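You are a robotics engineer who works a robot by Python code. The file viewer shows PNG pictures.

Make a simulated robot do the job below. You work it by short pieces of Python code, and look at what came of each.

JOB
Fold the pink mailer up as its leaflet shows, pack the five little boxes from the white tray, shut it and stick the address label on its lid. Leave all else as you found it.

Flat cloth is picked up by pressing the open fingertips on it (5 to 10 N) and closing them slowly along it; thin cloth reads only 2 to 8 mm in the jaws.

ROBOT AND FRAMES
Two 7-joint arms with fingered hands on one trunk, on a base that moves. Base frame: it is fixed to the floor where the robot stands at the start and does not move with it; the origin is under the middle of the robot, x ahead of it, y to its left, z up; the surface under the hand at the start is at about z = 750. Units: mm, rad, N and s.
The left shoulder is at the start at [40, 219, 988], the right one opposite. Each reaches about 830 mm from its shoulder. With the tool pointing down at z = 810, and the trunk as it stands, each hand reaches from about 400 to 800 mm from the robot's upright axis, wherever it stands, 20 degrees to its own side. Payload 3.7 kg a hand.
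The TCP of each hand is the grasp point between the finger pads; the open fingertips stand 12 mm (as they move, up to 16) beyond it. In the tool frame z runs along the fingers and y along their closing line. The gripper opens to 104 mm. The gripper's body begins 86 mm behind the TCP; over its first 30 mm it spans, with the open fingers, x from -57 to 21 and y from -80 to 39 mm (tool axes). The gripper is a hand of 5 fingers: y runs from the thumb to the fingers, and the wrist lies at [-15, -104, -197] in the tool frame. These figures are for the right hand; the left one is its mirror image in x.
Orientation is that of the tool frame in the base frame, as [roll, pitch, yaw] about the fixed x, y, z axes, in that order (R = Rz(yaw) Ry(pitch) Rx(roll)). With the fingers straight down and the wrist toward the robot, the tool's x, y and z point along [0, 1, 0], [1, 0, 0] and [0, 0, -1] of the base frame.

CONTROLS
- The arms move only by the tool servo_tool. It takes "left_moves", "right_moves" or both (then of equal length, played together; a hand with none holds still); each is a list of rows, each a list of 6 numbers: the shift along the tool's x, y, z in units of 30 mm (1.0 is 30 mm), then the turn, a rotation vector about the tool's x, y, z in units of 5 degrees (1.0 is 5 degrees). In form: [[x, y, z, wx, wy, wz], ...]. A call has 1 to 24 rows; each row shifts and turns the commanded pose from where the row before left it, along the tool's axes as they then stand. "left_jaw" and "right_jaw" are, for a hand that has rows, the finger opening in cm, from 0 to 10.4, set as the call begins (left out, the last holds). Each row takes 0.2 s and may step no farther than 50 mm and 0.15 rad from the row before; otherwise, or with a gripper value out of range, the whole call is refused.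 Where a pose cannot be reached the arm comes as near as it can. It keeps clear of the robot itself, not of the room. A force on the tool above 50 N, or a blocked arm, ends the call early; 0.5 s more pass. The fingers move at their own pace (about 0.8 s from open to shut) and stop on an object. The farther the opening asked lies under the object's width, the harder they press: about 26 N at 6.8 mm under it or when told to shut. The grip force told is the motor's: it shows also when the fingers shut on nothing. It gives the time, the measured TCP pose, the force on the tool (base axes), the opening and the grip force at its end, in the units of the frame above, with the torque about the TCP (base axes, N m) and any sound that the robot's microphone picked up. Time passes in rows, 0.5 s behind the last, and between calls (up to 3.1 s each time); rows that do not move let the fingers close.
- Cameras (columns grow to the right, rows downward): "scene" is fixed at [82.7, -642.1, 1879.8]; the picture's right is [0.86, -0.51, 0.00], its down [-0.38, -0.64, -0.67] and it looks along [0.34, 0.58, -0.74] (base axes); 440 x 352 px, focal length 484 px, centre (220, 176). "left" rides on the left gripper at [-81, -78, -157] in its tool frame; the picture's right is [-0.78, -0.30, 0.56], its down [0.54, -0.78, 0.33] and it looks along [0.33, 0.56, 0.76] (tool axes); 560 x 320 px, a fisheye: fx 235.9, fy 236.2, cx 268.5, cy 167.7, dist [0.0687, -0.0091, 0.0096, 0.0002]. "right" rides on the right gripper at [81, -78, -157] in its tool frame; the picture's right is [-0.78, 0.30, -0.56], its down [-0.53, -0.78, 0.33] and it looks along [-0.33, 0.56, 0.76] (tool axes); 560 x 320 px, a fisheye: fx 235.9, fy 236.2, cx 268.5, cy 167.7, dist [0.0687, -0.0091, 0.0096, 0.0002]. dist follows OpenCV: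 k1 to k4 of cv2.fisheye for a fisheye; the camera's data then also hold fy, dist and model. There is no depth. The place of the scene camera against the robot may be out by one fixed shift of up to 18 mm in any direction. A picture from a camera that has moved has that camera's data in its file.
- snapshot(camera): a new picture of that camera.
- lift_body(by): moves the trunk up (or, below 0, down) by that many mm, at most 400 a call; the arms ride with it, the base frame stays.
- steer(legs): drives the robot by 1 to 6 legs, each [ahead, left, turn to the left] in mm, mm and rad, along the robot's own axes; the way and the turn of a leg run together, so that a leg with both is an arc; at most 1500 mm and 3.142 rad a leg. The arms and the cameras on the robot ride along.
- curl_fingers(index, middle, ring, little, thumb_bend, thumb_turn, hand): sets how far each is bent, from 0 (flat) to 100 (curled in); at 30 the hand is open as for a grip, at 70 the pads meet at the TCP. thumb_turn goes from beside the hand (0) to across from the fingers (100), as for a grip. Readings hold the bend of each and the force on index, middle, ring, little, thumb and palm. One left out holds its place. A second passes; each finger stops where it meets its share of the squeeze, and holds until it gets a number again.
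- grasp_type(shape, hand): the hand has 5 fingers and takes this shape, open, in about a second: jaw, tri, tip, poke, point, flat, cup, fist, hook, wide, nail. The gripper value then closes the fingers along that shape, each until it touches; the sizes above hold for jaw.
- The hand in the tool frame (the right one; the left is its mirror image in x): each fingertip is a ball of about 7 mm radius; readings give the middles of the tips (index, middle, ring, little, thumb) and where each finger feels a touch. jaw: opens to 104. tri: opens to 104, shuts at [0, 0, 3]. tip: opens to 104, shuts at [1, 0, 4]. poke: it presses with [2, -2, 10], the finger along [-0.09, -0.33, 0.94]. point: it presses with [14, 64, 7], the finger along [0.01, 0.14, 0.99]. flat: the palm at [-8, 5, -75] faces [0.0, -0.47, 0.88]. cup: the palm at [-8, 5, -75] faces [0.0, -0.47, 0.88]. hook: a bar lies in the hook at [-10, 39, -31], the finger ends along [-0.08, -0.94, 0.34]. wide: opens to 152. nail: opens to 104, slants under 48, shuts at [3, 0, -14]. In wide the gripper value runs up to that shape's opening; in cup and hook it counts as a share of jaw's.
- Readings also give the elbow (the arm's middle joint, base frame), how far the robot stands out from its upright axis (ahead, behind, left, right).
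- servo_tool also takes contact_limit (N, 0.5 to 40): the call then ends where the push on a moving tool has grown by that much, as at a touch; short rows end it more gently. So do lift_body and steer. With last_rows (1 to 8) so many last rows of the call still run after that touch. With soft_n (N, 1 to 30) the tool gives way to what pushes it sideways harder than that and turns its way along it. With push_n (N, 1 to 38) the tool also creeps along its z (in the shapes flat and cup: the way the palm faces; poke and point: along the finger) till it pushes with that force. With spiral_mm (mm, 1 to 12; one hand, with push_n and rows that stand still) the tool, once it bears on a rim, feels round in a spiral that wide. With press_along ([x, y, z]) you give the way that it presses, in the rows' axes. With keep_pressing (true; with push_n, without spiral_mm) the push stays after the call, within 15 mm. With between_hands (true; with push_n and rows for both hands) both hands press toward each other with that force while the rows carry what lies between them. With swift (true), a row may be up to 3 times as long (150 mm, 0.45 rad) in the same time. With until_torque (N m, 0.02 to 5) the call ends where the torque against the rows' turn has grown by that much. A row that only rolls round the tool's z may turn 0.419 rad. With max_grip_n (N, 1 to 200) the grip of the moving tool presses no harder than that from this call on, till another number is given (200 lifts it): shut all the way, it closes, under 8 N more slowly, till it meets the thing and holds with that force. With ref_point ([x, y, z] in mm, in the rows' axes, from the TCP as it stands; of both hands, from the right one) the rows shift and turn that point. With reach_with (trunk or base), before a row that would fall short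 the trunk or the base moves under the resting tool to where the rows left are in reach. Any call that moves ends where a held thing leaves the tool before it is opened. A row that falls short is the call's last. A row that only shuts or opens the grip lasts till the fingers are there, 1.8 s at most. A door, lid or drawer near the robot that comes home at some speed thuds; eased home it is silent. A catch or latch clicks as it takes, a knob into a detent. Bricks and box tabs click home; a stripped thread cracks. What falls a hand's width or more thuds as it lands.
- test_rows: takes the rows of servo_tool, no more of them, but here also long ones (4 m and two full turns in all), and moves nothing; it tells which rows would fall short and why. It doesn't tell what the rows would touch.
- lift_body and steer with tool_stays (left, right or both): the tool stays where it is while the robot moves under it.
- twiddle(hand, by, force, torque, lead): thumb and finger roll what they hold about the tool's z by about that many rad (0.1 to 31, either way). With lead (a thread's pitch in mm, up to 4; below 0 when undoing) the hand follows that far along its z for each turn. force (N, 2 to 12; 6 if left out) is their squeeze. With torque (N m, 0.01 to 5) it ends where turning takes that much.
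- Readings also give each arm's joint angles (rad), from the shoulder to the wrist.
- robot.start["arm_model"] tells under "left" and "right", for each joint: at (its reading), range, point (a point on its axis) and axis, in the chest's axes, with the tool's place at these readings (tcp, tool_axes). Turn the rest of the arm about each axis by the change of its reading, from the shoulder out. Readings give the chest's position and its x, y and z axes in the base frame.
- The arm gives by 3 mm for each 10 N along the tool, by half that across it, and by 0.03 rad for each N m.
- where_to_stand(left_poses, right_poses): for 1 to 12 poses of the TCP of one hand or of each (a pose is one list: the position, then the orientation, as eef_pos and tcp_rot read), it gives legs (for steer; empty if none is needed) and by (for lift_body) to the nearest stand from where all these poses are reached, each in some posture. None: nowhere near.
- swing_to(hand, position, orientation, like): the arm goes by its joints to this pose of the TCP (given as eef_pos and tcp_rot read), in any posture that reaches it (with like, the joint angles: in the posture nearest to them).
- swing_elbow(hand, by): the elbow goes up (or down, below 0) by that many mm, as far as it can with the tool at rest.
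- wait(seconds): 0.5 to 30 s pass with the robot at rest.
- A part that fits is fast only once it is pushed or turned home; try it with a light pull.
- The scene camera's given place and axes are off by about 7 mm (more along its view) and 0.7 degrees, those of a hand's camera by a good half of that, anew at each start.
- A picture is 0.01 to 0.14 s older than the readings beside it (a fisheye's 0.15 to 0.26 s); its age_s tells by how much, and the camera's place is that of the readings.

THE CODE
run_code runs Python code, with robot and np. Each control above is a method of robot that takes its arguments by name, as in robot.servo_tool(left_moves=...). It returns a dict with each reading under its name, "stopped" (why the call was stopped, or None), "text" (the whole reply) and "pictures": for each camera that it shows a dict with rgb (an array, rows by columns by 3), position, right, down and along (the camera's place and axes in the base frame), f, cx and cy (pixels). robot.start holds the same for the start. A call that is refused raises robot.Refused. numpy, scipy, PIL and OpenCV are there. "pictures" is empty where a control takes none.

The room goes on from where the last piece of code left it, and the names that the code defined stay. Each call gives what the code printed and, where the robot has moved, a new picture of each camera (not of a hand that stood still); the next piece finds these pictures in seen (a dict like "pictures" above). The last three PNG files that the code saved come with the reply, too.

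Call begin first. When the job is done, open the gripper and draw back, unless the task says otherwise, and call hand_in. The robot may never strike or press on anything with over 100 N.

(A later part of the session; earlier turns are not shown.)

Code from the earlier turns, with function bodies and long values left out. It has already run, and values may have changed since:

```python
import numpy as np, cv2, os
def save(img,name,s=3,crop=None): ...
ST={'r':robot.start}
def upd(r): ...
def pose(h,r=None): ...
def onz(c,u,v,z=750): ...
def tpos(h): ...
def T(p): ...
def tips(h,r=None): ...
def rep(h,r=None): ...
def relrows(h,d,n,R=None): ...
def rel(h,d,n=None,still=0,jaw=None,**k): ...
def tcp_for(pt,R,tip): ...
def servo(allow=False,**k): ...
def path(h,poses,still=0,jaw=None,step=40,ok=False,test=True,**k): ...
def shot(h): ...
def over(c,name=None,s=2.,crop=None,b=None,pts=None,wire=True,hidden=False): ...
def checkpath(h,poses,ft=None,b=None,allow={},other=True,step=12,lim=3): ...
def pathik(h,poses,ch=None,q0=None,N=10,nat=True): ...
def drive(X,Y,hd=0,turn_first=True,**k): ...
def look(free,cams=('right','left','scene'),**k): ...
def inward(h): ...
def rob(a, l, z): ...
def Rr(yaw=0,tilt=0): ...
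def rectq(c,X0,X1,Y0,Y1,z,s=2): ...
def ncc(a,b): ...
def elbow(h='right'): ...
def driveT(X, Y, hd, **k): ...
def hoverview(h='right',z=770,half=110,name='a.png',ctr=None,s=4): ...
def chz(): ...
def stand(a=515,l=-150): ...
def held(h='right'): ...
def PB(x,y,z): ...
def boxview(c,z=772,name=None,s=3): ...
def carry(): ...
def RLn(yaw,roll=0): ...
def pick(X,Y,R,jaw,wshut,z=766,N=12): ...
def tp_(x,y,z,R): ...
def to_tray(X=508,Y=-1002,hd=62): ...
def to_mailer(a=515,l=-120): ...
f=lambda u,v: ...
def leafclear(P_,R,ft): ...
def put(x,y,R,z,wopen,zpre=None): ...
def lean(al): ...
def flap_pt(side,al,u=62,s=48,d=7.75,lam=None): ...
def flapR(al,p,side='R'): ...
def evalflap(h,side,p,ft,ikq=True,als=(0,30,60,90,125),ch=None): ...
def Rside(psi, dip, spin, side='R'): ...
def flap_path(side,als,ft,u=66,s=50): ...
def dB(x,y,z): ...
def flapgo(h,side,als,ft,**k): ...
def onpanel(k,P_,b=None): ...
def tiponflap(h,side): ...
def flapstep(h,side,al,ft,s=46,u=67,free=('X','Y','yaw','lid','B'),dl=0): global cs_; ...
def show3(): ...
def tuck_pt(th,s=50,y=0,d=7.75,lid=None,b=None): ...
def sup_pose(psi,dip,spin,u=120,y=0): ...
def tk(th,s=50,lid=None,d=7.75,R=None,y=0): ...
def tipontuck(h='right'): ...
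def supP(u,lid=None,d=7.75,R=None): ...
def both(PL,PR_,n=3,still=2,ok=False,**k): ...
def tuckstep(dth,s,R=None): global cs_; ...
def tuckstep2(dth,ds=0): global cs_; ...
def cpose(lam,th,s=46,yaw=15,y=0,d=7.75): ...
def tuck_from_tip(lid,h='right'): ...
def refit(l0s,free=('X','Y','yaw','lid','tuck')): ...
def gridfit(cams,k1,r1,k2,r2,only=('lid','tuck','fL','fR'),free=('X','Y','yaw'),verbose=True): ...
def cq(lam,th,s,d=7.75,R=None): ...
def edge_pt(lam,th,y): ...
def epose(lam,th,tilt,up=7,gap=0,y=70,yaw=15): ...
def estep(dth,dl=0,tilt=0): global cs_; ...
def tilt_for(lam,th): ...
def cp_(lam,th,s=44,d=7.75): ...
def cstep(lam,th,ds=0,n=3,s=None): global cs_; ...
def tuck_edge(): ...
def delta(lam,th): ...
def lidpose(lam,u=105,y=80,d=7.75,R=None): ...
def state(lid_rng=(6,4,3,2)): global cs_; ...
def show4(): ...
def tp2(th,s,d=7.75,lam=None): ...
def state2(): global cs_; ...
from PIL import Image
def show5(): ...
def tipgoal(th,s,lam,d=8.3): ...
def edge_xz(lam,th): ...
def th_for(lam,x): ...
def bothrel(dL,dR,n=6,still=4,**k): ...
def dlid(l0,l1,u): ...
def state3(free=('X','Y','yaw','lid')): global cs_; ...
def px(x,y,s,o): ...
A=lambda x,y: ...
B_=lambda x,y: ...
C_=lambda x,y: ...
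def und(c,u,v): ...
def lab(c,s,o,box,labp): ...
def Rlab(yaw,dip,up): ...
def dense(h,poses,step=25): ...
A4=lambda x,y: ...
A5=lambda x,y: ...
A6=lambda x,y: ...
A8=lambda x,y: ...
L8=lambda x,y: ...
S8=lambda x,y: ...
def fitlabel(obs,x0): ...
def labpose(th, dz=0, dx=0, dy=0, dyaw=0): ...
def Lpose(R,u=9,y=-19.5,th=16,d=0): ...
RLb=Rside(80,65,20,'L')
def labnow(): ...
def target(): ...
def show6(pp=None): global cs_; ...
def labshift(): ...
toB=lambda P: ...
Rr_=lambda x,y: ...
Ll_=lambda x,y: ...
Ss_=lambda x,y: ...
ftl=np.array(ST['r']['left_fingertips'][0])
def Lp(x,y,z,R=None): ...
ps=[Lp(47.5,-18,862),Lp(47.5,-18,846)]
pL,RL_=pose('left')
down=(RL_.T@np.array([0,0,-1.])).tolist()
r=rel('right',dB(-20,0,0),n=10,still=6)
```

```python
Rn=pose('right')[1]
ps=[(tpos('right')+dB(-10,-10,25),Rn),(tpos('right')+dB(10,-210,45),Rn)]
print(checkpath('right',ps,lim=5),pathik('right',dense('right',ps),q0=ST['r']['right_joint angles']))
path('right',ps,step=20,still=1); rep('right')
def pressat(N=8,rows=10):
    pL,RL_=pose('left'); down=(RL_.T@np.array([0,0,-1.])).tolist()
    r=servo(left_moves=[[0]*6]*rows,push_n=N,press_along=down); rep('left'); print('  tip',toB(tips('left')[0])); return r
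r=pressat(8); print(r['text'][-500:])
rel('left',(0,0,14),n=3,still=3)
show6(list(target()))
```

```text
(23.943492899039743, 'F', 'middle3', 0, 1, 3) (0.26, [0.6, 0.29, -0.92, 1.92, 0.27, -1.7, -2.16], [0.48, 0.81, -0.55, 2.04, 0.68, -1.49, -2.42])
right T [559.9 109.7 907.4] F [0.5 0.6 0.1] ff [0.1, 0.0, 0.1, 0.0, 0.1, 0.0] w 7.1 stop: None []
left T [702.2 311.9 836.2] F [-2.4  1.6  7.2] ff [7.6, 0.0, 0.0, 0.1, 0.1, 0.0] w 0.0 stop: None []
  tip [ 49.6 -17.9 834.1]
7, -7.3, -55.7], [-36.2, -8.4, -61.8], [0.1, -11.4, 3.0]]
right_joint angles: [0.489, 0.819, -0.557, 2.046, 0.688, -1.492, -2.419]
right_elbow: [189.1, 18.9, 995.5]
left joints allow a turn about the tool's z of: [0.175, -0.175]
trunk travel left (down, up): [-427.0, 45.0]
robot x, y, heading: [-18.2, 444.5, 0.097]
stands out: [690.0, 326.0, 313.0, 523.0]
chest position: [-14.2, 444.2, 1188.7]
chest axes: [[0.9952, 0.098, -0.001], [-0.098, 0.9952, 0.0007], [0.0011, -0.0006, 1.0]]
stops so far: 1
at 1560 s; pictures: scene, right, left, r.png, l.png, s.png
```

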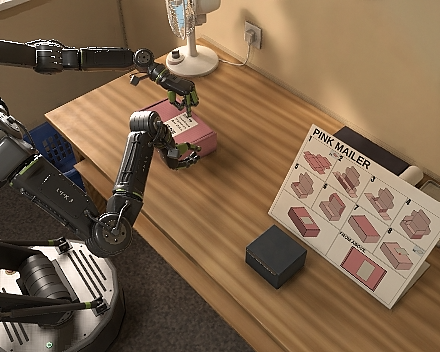

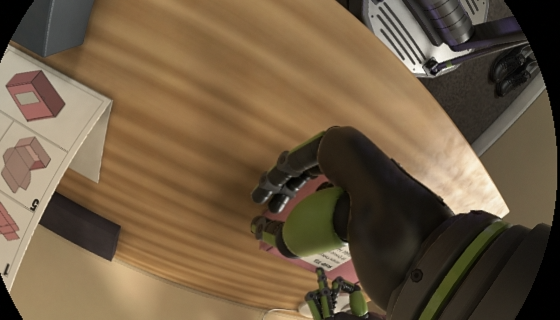

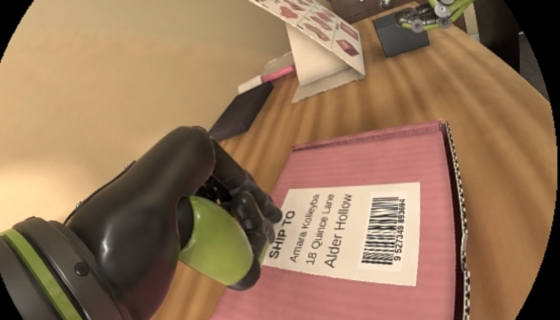

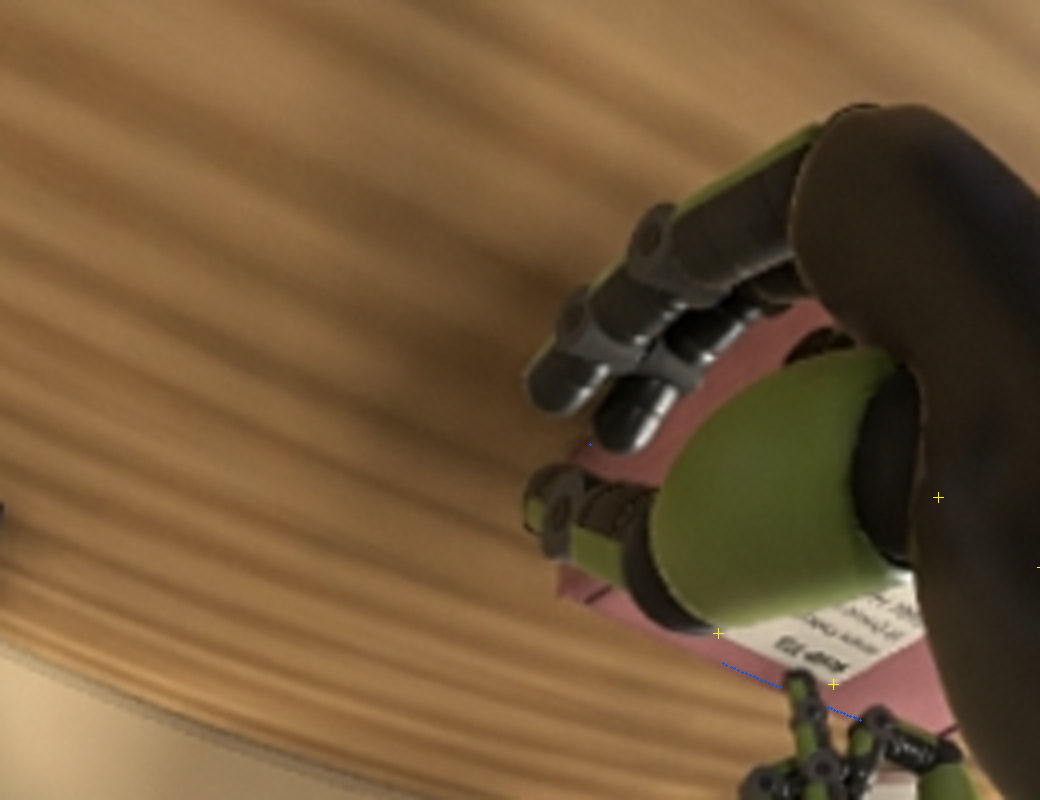

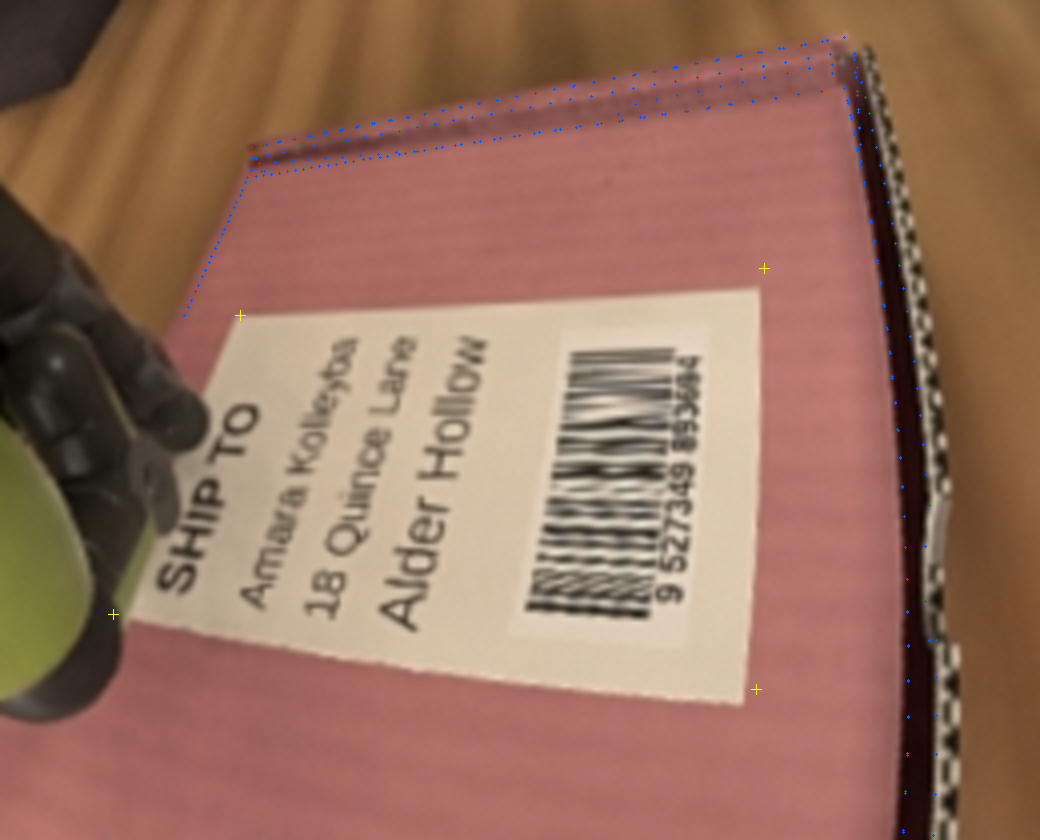

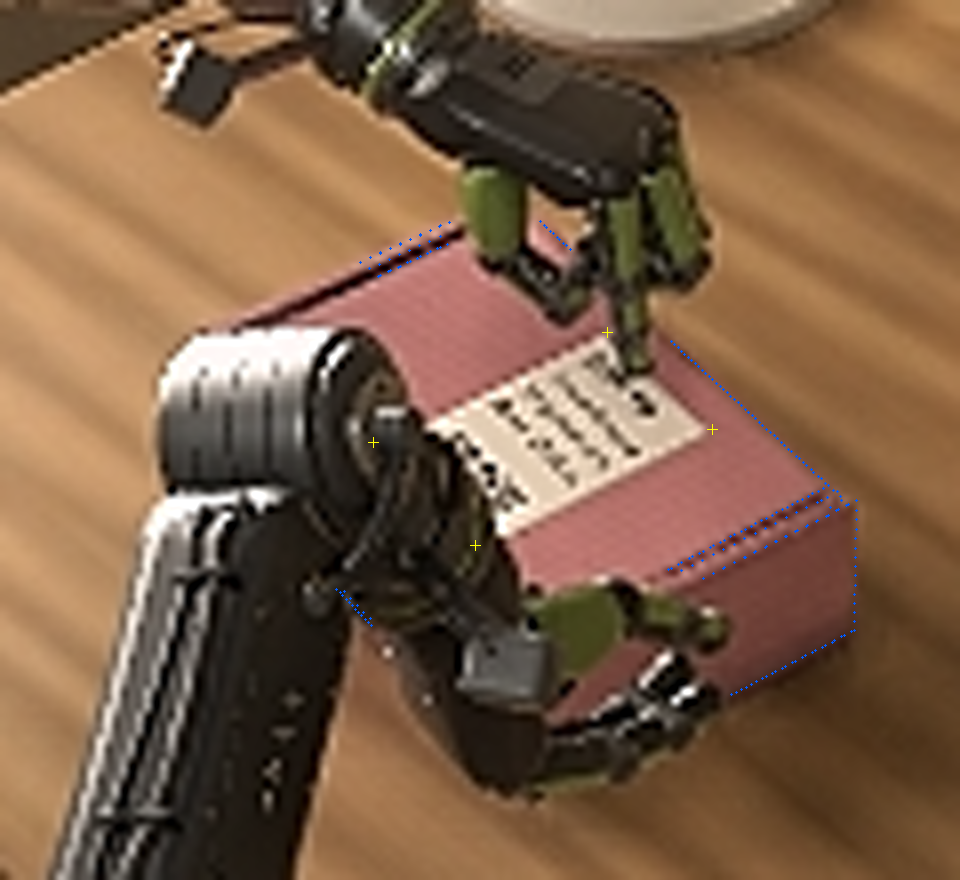

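```python
for (x,y,N) in [(0,-19,10),(-45,-19,8),(-45,8,8),(-45,-46,8),(0,-46,8),(44,-46,8),(44,8,8),(0,8,8)]:
    ps=[Lp(x,y,846)]
    checkpath('left',ps,lim=4)
    path('left',ps,step=15,still=1)
    rel('left',(0,0,-17),n=7,contact_limit=2.0)
    pressat(N,8)
    rel('left',(0,0,14),n=2,still=1)
rel('left',(0,0,30),n=2,still=5)
show6(list(target()))
```

```text
left T [656.3 315.4 834.4] F [-0.9  0.9  8.5] ff [10.1, 0.1, 0.0, 0.1, 0.0, 0.0] w 0.0 stop: None []
  tip [  2.4 -17.7 832.1]
left T [610.4 318.9 833.8] F [-0.8  0.8  7. ] ff [9.3, 0.0, 0.0, 0.1, 0.0, 0.1] w 0.0 stop: None []
  tip [-43.3 -20.1 830.9]
left T [613.4 345.6 833.4] F [-0.7  0.1  7.1] ff [8.1, 0.1, 0.0, 0.0, 0.0, 0.0] w 0.0 stop: None []
  tip [-43.1   6.5 830.8]
left T [608.2 289.5 833.9] F [-0.9  1.   6.8] ff [8.0, 0.0, 0.0, 0.0, 0.1, 0.0] w 0.0 stop: None []
  tip [-43.1 -48.  831.9]
left T [654.4 287.6 834. ] F [-1.7  1.9  6.8] ff [7.3, 0.0, 0.0, 0.1, 0.0, 0.1] w 0.0 stop: None []
  tip [  4.3 -47.  831.5]
left T [698.6 281.6 836.6] F [-0.5  0.9  7.2] ff [8.7, 0.0, 0.1, 0.1, 0.0, 0.1] w 0.0 stop: None []
  tip [ 47.8 -47.2 834.9]
left T [701.8 333.1 836.4] F [-1.2  1.   7.2] ff [8.0, 0.0, 0.0, 0.1, 0.0, 0.0] w 0.0 stop: None []
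  tip [ 46.2   4.8 834.1]
left T [657.6 340.4 834.1] F [-1.4 -0.   6.6] ff [8.9, 0.1, 0.0, 0.1, 0.0, 0.0] w 0.0 stop: None []
  tip [ -0.    8.3 831.4]
at 1613 s; pictures: scene, left, r.png, l.png, s.png
```

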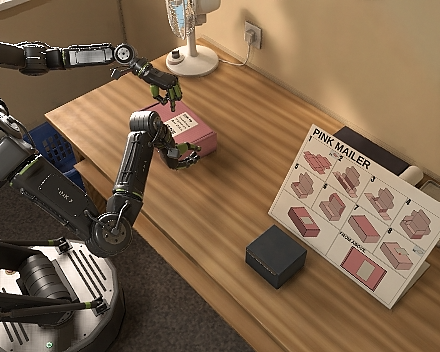

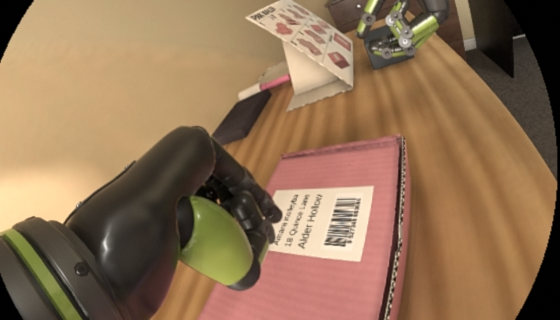

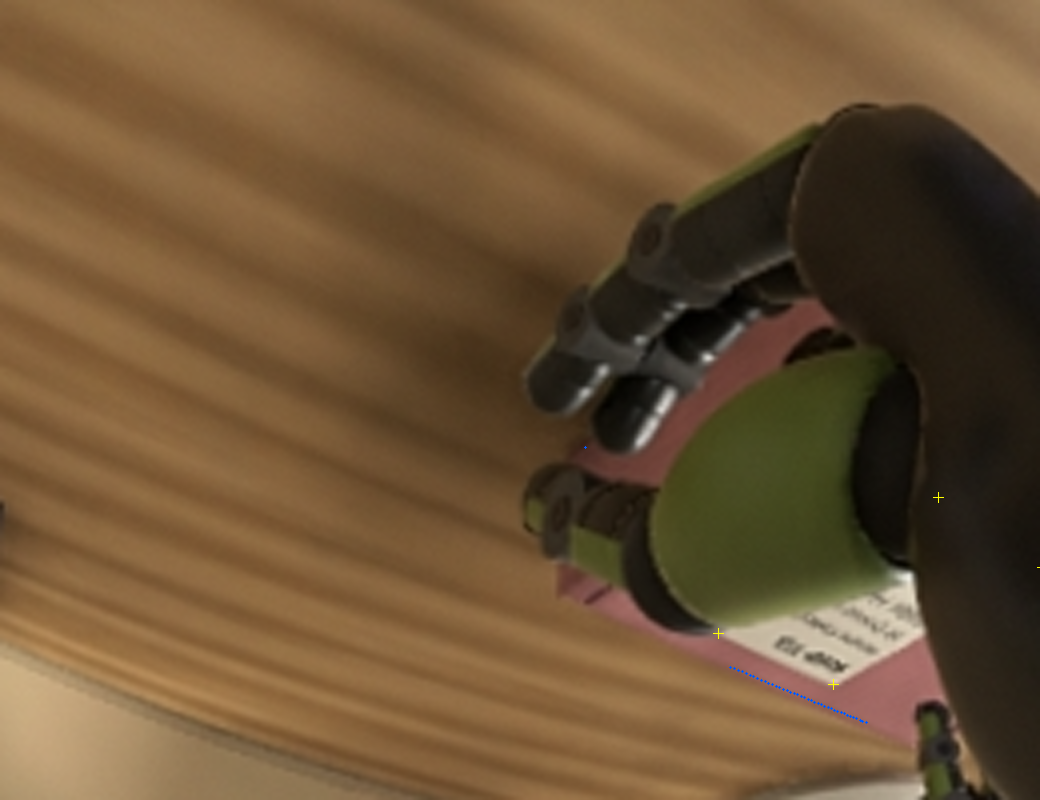

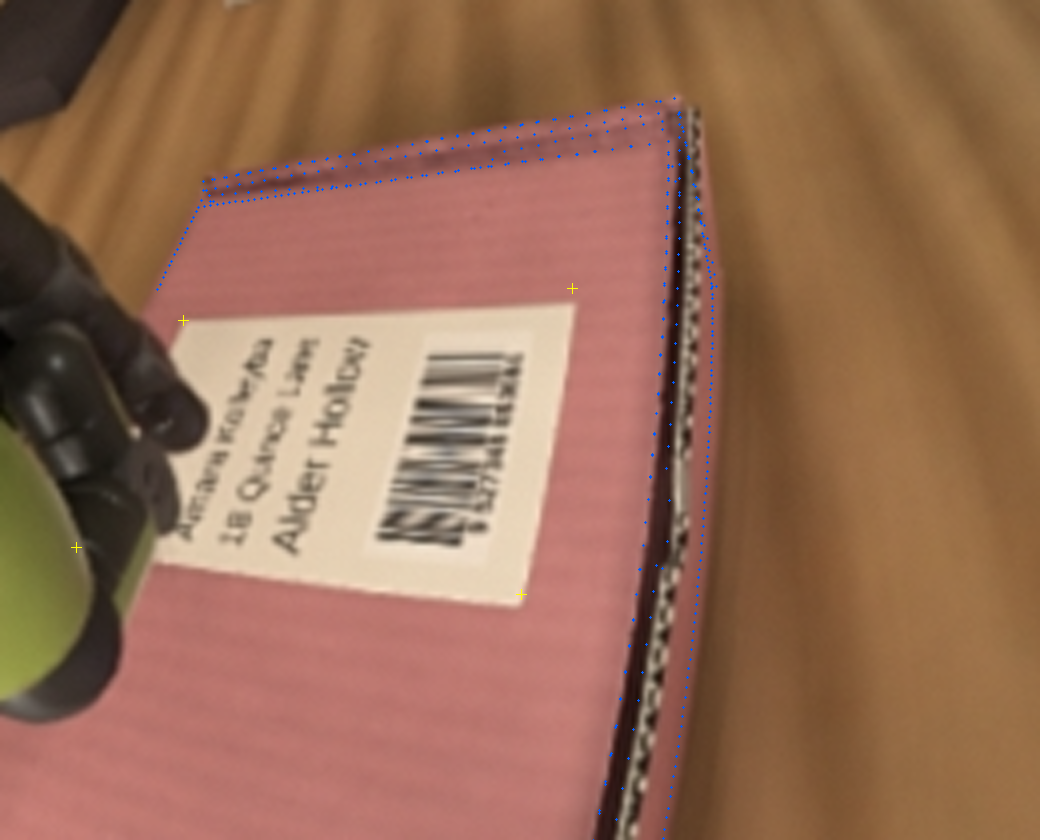

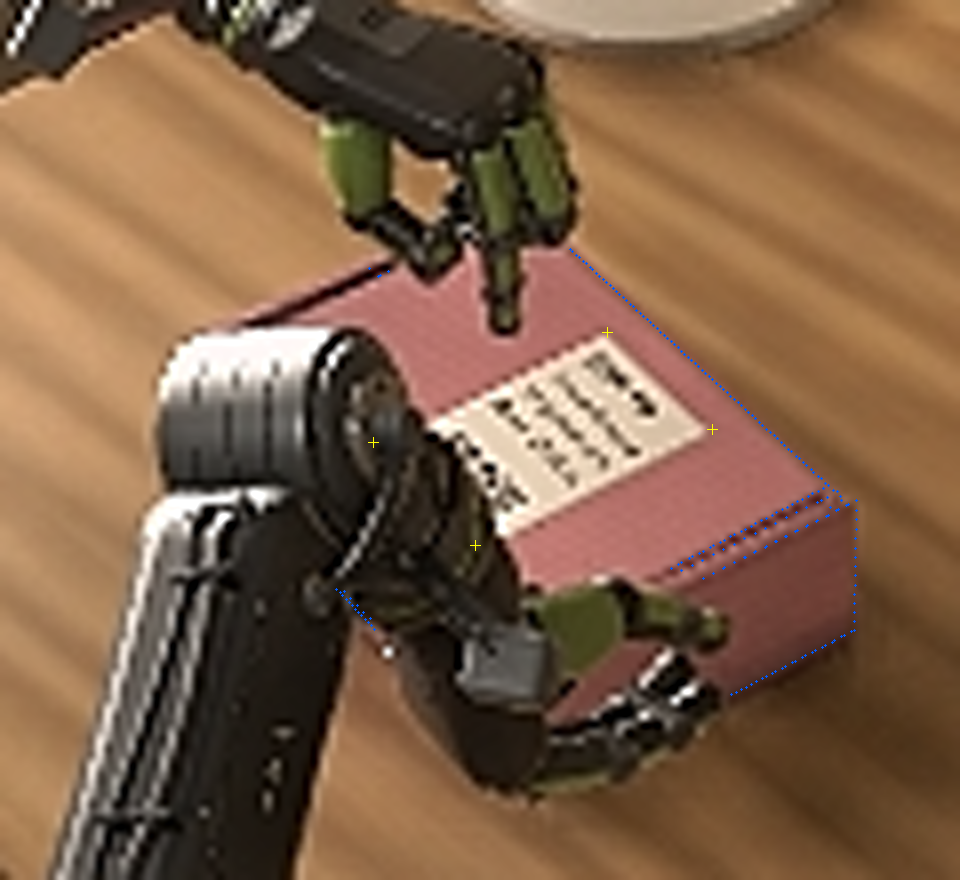

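```python
before=shot('scene')['rgb'].astype(float)
def wipe(p0,p1,N=5,n=14):
    ps=[Lp(*p0,846)]; checkpath('left',ps,lim=4); path('left',ps,step=15,still=1)
    rel('left',(0,0,-17),n=7,contact_limit=2.0); pressat(N,4)
    pL,RL_=pose('left'); down=(RL_.T@np.array([0,0,-1.])).tolist()
    r=servo(left_moves=relrows('left',dB(p1[0]-p0[0],p1[1]-p0[1],0),n),push_n=N,press_along=down); rep('left'); print('  end',toB(tips('left')[0]))
    rel('left',(0,0,14),n=2,still=1)
wipe((42,-19),(-45,-19)); wipe((-30,-44),(-30,6),n=10)
ps=[Lp(0,8,876),Lp(20,90,930)]; checkpath('left',ps,lim=4); path('left',ps,step=20,still=6)
cs_=look(['X','Y','yaw','lid'],cams=('left','scene'),rngs=(5,3,2))
over(cs_[0],'l.png',4,crop=(230,60,490,320),wire=False); over(cs_[1],'s.png',8,crop=(110,70,230,180),pts=list(target()))
```

```text
left T [697.  309.1 835.2] F [ 0.6 -0.7  3.7] ff [4.4, 0.0, 0.0, 0.1, 0.0, 0.0] w 0.0 stop: None []
  tip [ 42.2 -18.3 833.3]
left T [611.7 320.2 833.2] F [ 1.8 -0.6  5. ] ff [5.1, 0.0, 0.1, 0.0, 0.0, 0.1] w 0.0 stop: None []
  end [-45.4 -16.1 830.4]
left T [624.2 293.8 833.5] F [-0.6  0.5  3.5] ff [5.2, 0.0, 0.0, 0.0, 0.0, 0.0] w 0.0 stop: None []
  tip [-26.3 -42.6 831.6]
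left T [628.2 342.4 833.3] F [-0.9 -2.2  4.7] ff [4.9, 0.1, 0.0, 0.1, 0.0, 0.0] w 0.0 stop: None []
  end [-30.    7.1 830.6]
fit X=653.5 Y=331.0 yaw=-6.5 lid=89.0 n [420, 162] med 0.34
at 1632 s; pictures: scene, left, l.png, s.png
```

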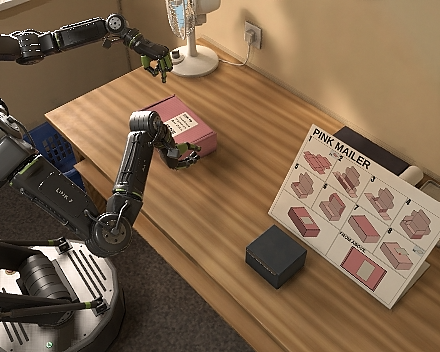

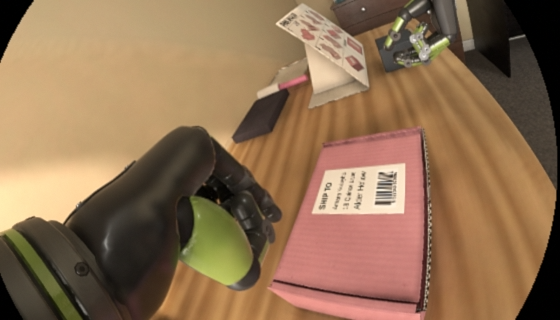

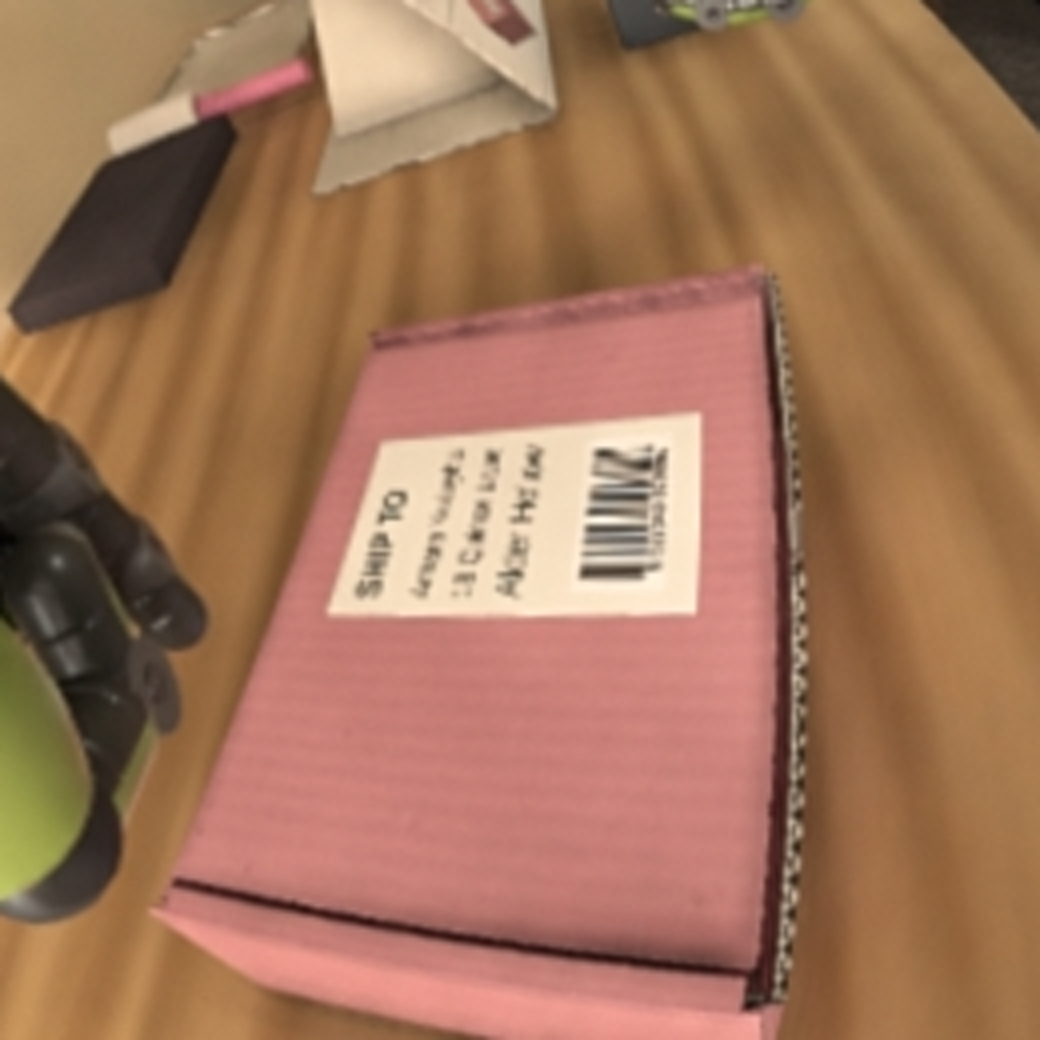

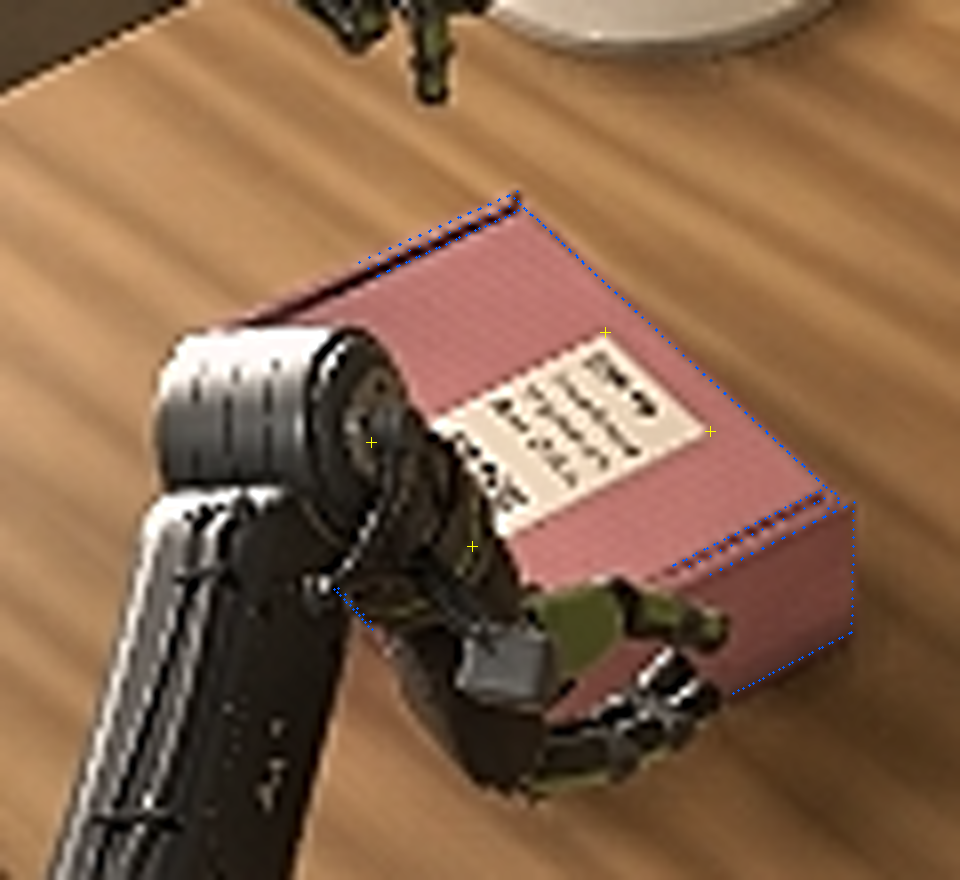

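```python
Lc=lambda x,y:(cs_[0],)+px(x,y,4,(230,60))
q=np.array([toB(T(onz(*Lc(x,y),z))) for (x,y,z) in [(328,614,827),(381,441,827),(701,412,824.5),(696,613,824.5)]]); print(q,q.mean(0))
print('angle',np.degrees(np.arctan2((q[0,1]+q[1,1]-q[2,1]-q[3,1]),(q[0,0]+q[1,0]-q[2,0]-q[3,0]))))
ps=[(tpos('left')+dB(-50,70,70),RLb)]; print(checkpath('left',ps,lim=20)); path('left',ps,step=25,still=1)
ps=[(tpos('right')+dB(10,0,35),pose('right')[1])]; print(checkpath('right',ps,lim=20)); path('right',ps,step=20,still=1,max_grip_n=200)
drive(-40,440,-7,turn_first=False)
for h in ('left','right'): upd(robot.grasp_type(shape='jaw',hand=h))
rep('left'); rep('right')
upd(robot.wait(seconds=15))
cs=shot('scene'); s0=robot.start['pictures']['scene']['rgb']
Image.fromarray(np.hstack([cv2.resize(s0,None,fx=2,fy=2,interpolation=cv2.INTER_CUBIC),cv2.resize(cs['rgb'],None,fx=2,fy=2,interpolation=cv2.INTER_CUBIC)])).save('cmp.png')
over(cs,'s.png',8,crop=(110,70,230,180),wire=False); cl=shot('left'); save(cl['rgb'],'l.png',2)
```

```text
[[ 57.1  18.5 827. ]
 [ 57.9 -58.4 827. ]
 [-57.  -56.6 824.5]
 [-56.9  19.5 824.5]] [  0.3 -19.2 825.8]
angle -0.7008308502624074
(99,)
(99,)
base [-39.3 440.6  -7.1] None
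left T [ 530.1  495.  1001.4] F [-0.5  0.8 -0.8] ff [0.1, 0.0, 0.0, 0.0, 0.0, 0.0] w 97.5 stop: None []
right T [452.  112.5 944.8] F [ 0.7  0.1 -0.2] ff [0.1, 0.0, 0.0, 0.0, 0.0, 0.1] w 98.9 stop: None []
at 1655 s; pictures: scene, right, left, cmp.png, s.png, l.png
```

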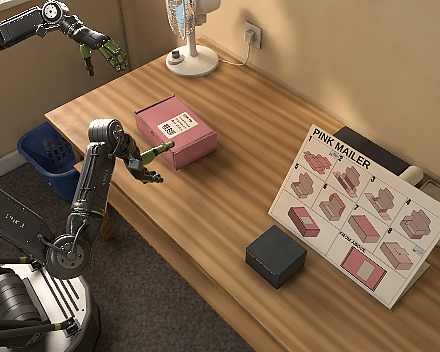

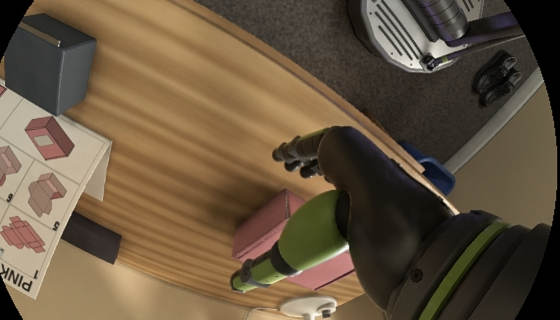

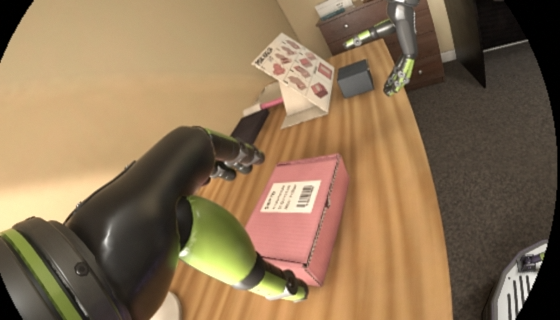

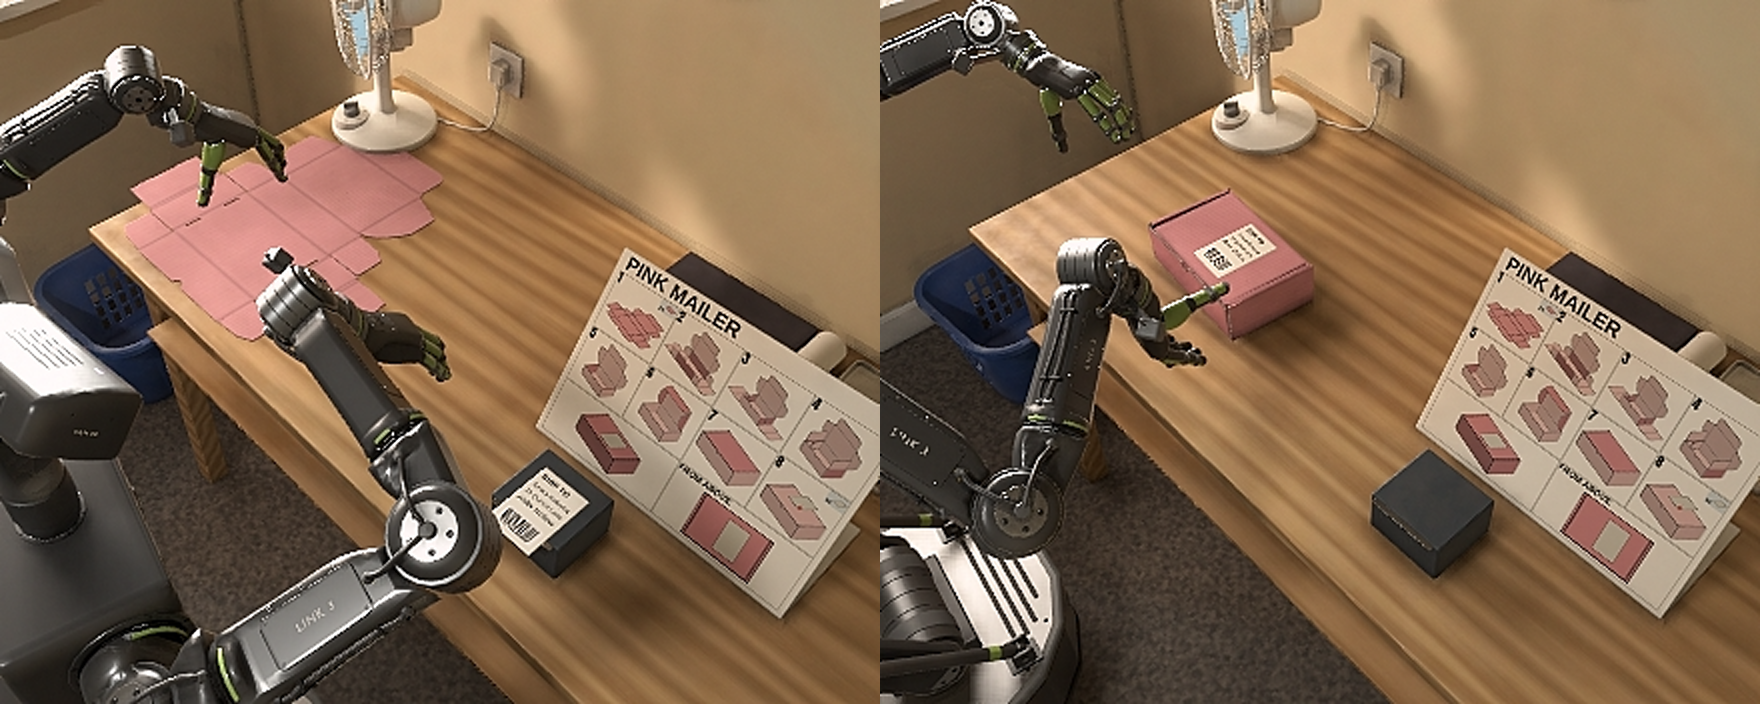

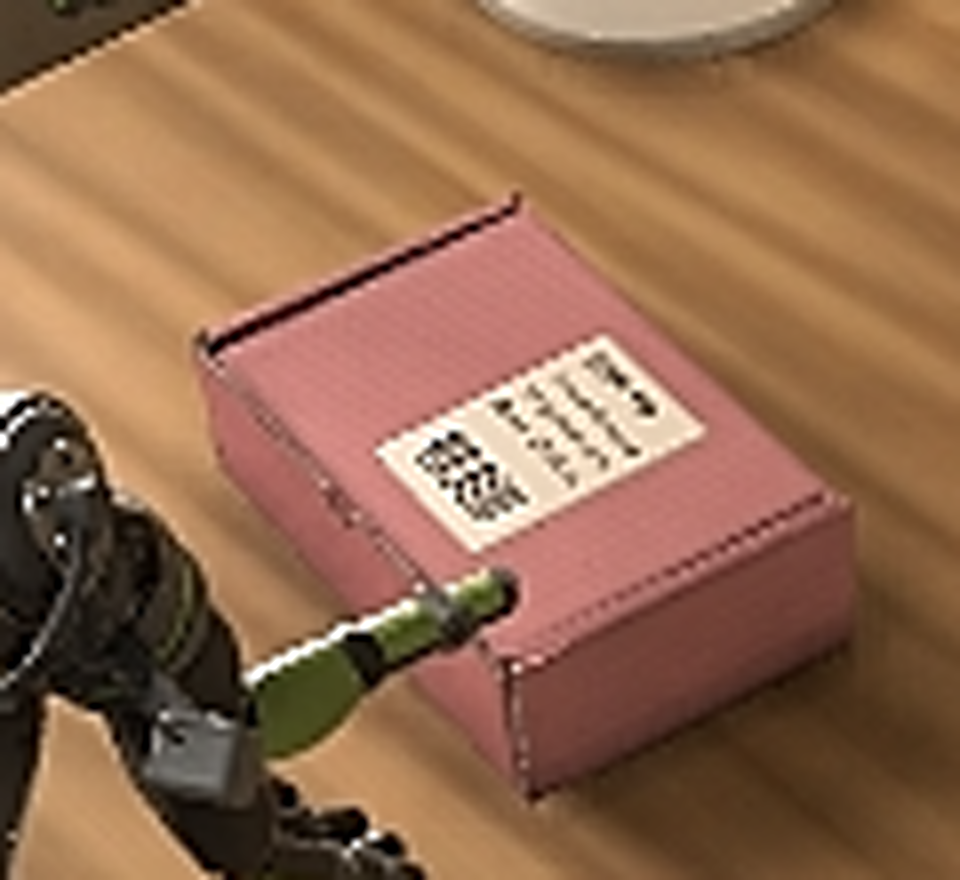

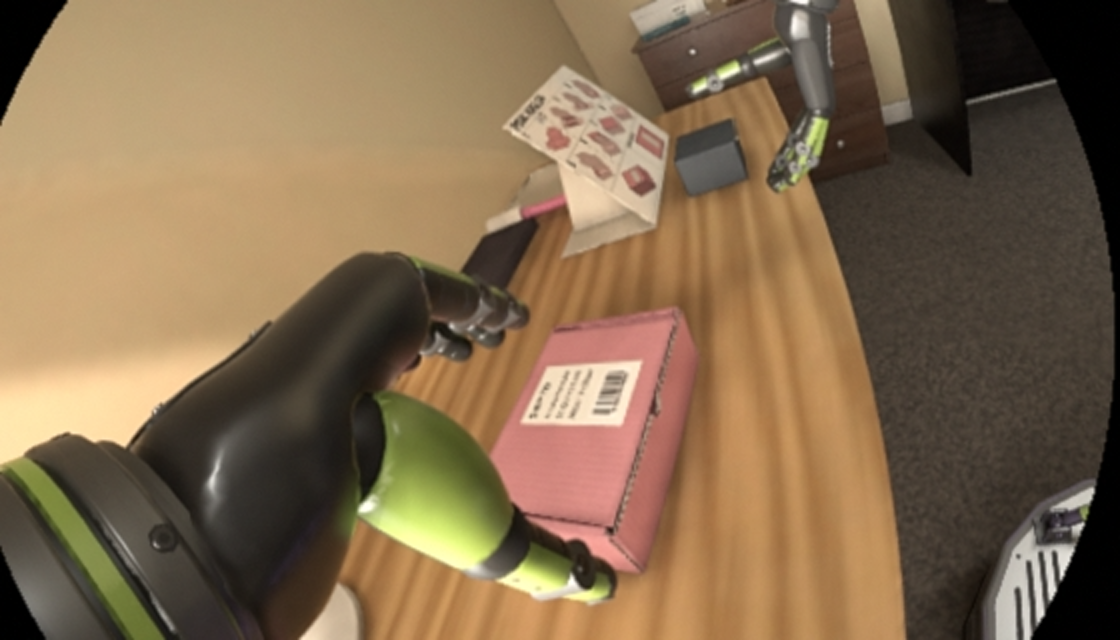

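```python
upd(robot.lift_body(by=35)); upd(robot.wait(seconds=2))
cs_=look(['X','Y','yaw','lid'],cams=('left','scene'),rngs=(4,3,2)); rep('left'); rep('right')
```

```text
fit X=655.3 Y=331.0 yaw=-6.8 lid=89.3 n [374, 386] med 0.33
left T [ 529.8  494.7 1036. ] F [-0.1  0.1  0. ] ff [0.0, 0.1, 0.0, 0.0, 0.0, 0.1] w 97.5 stop: None []
right T [452.1 111.5 979.4] F [-0.   0.1  0.1] ff [0.0, 0.1, 0.0, 0.0, 0.0, 0.0] w 99.1 stop: None []
at 1661 s; pictures: scene, right, left
```

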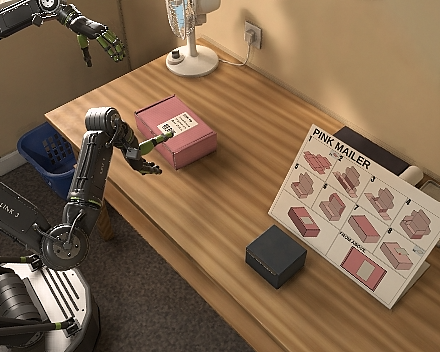

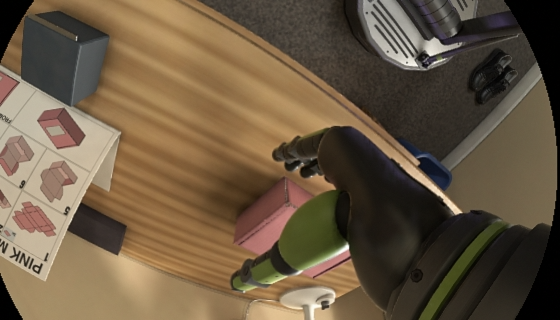

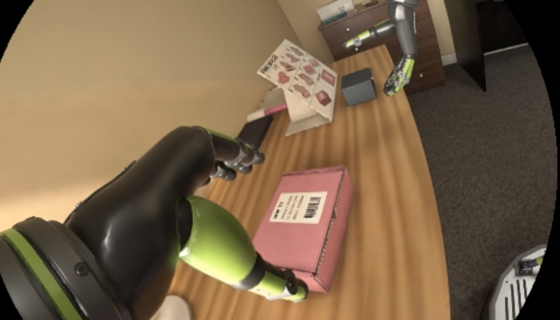

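Request:
hand_in()

```text
Handed in.
```

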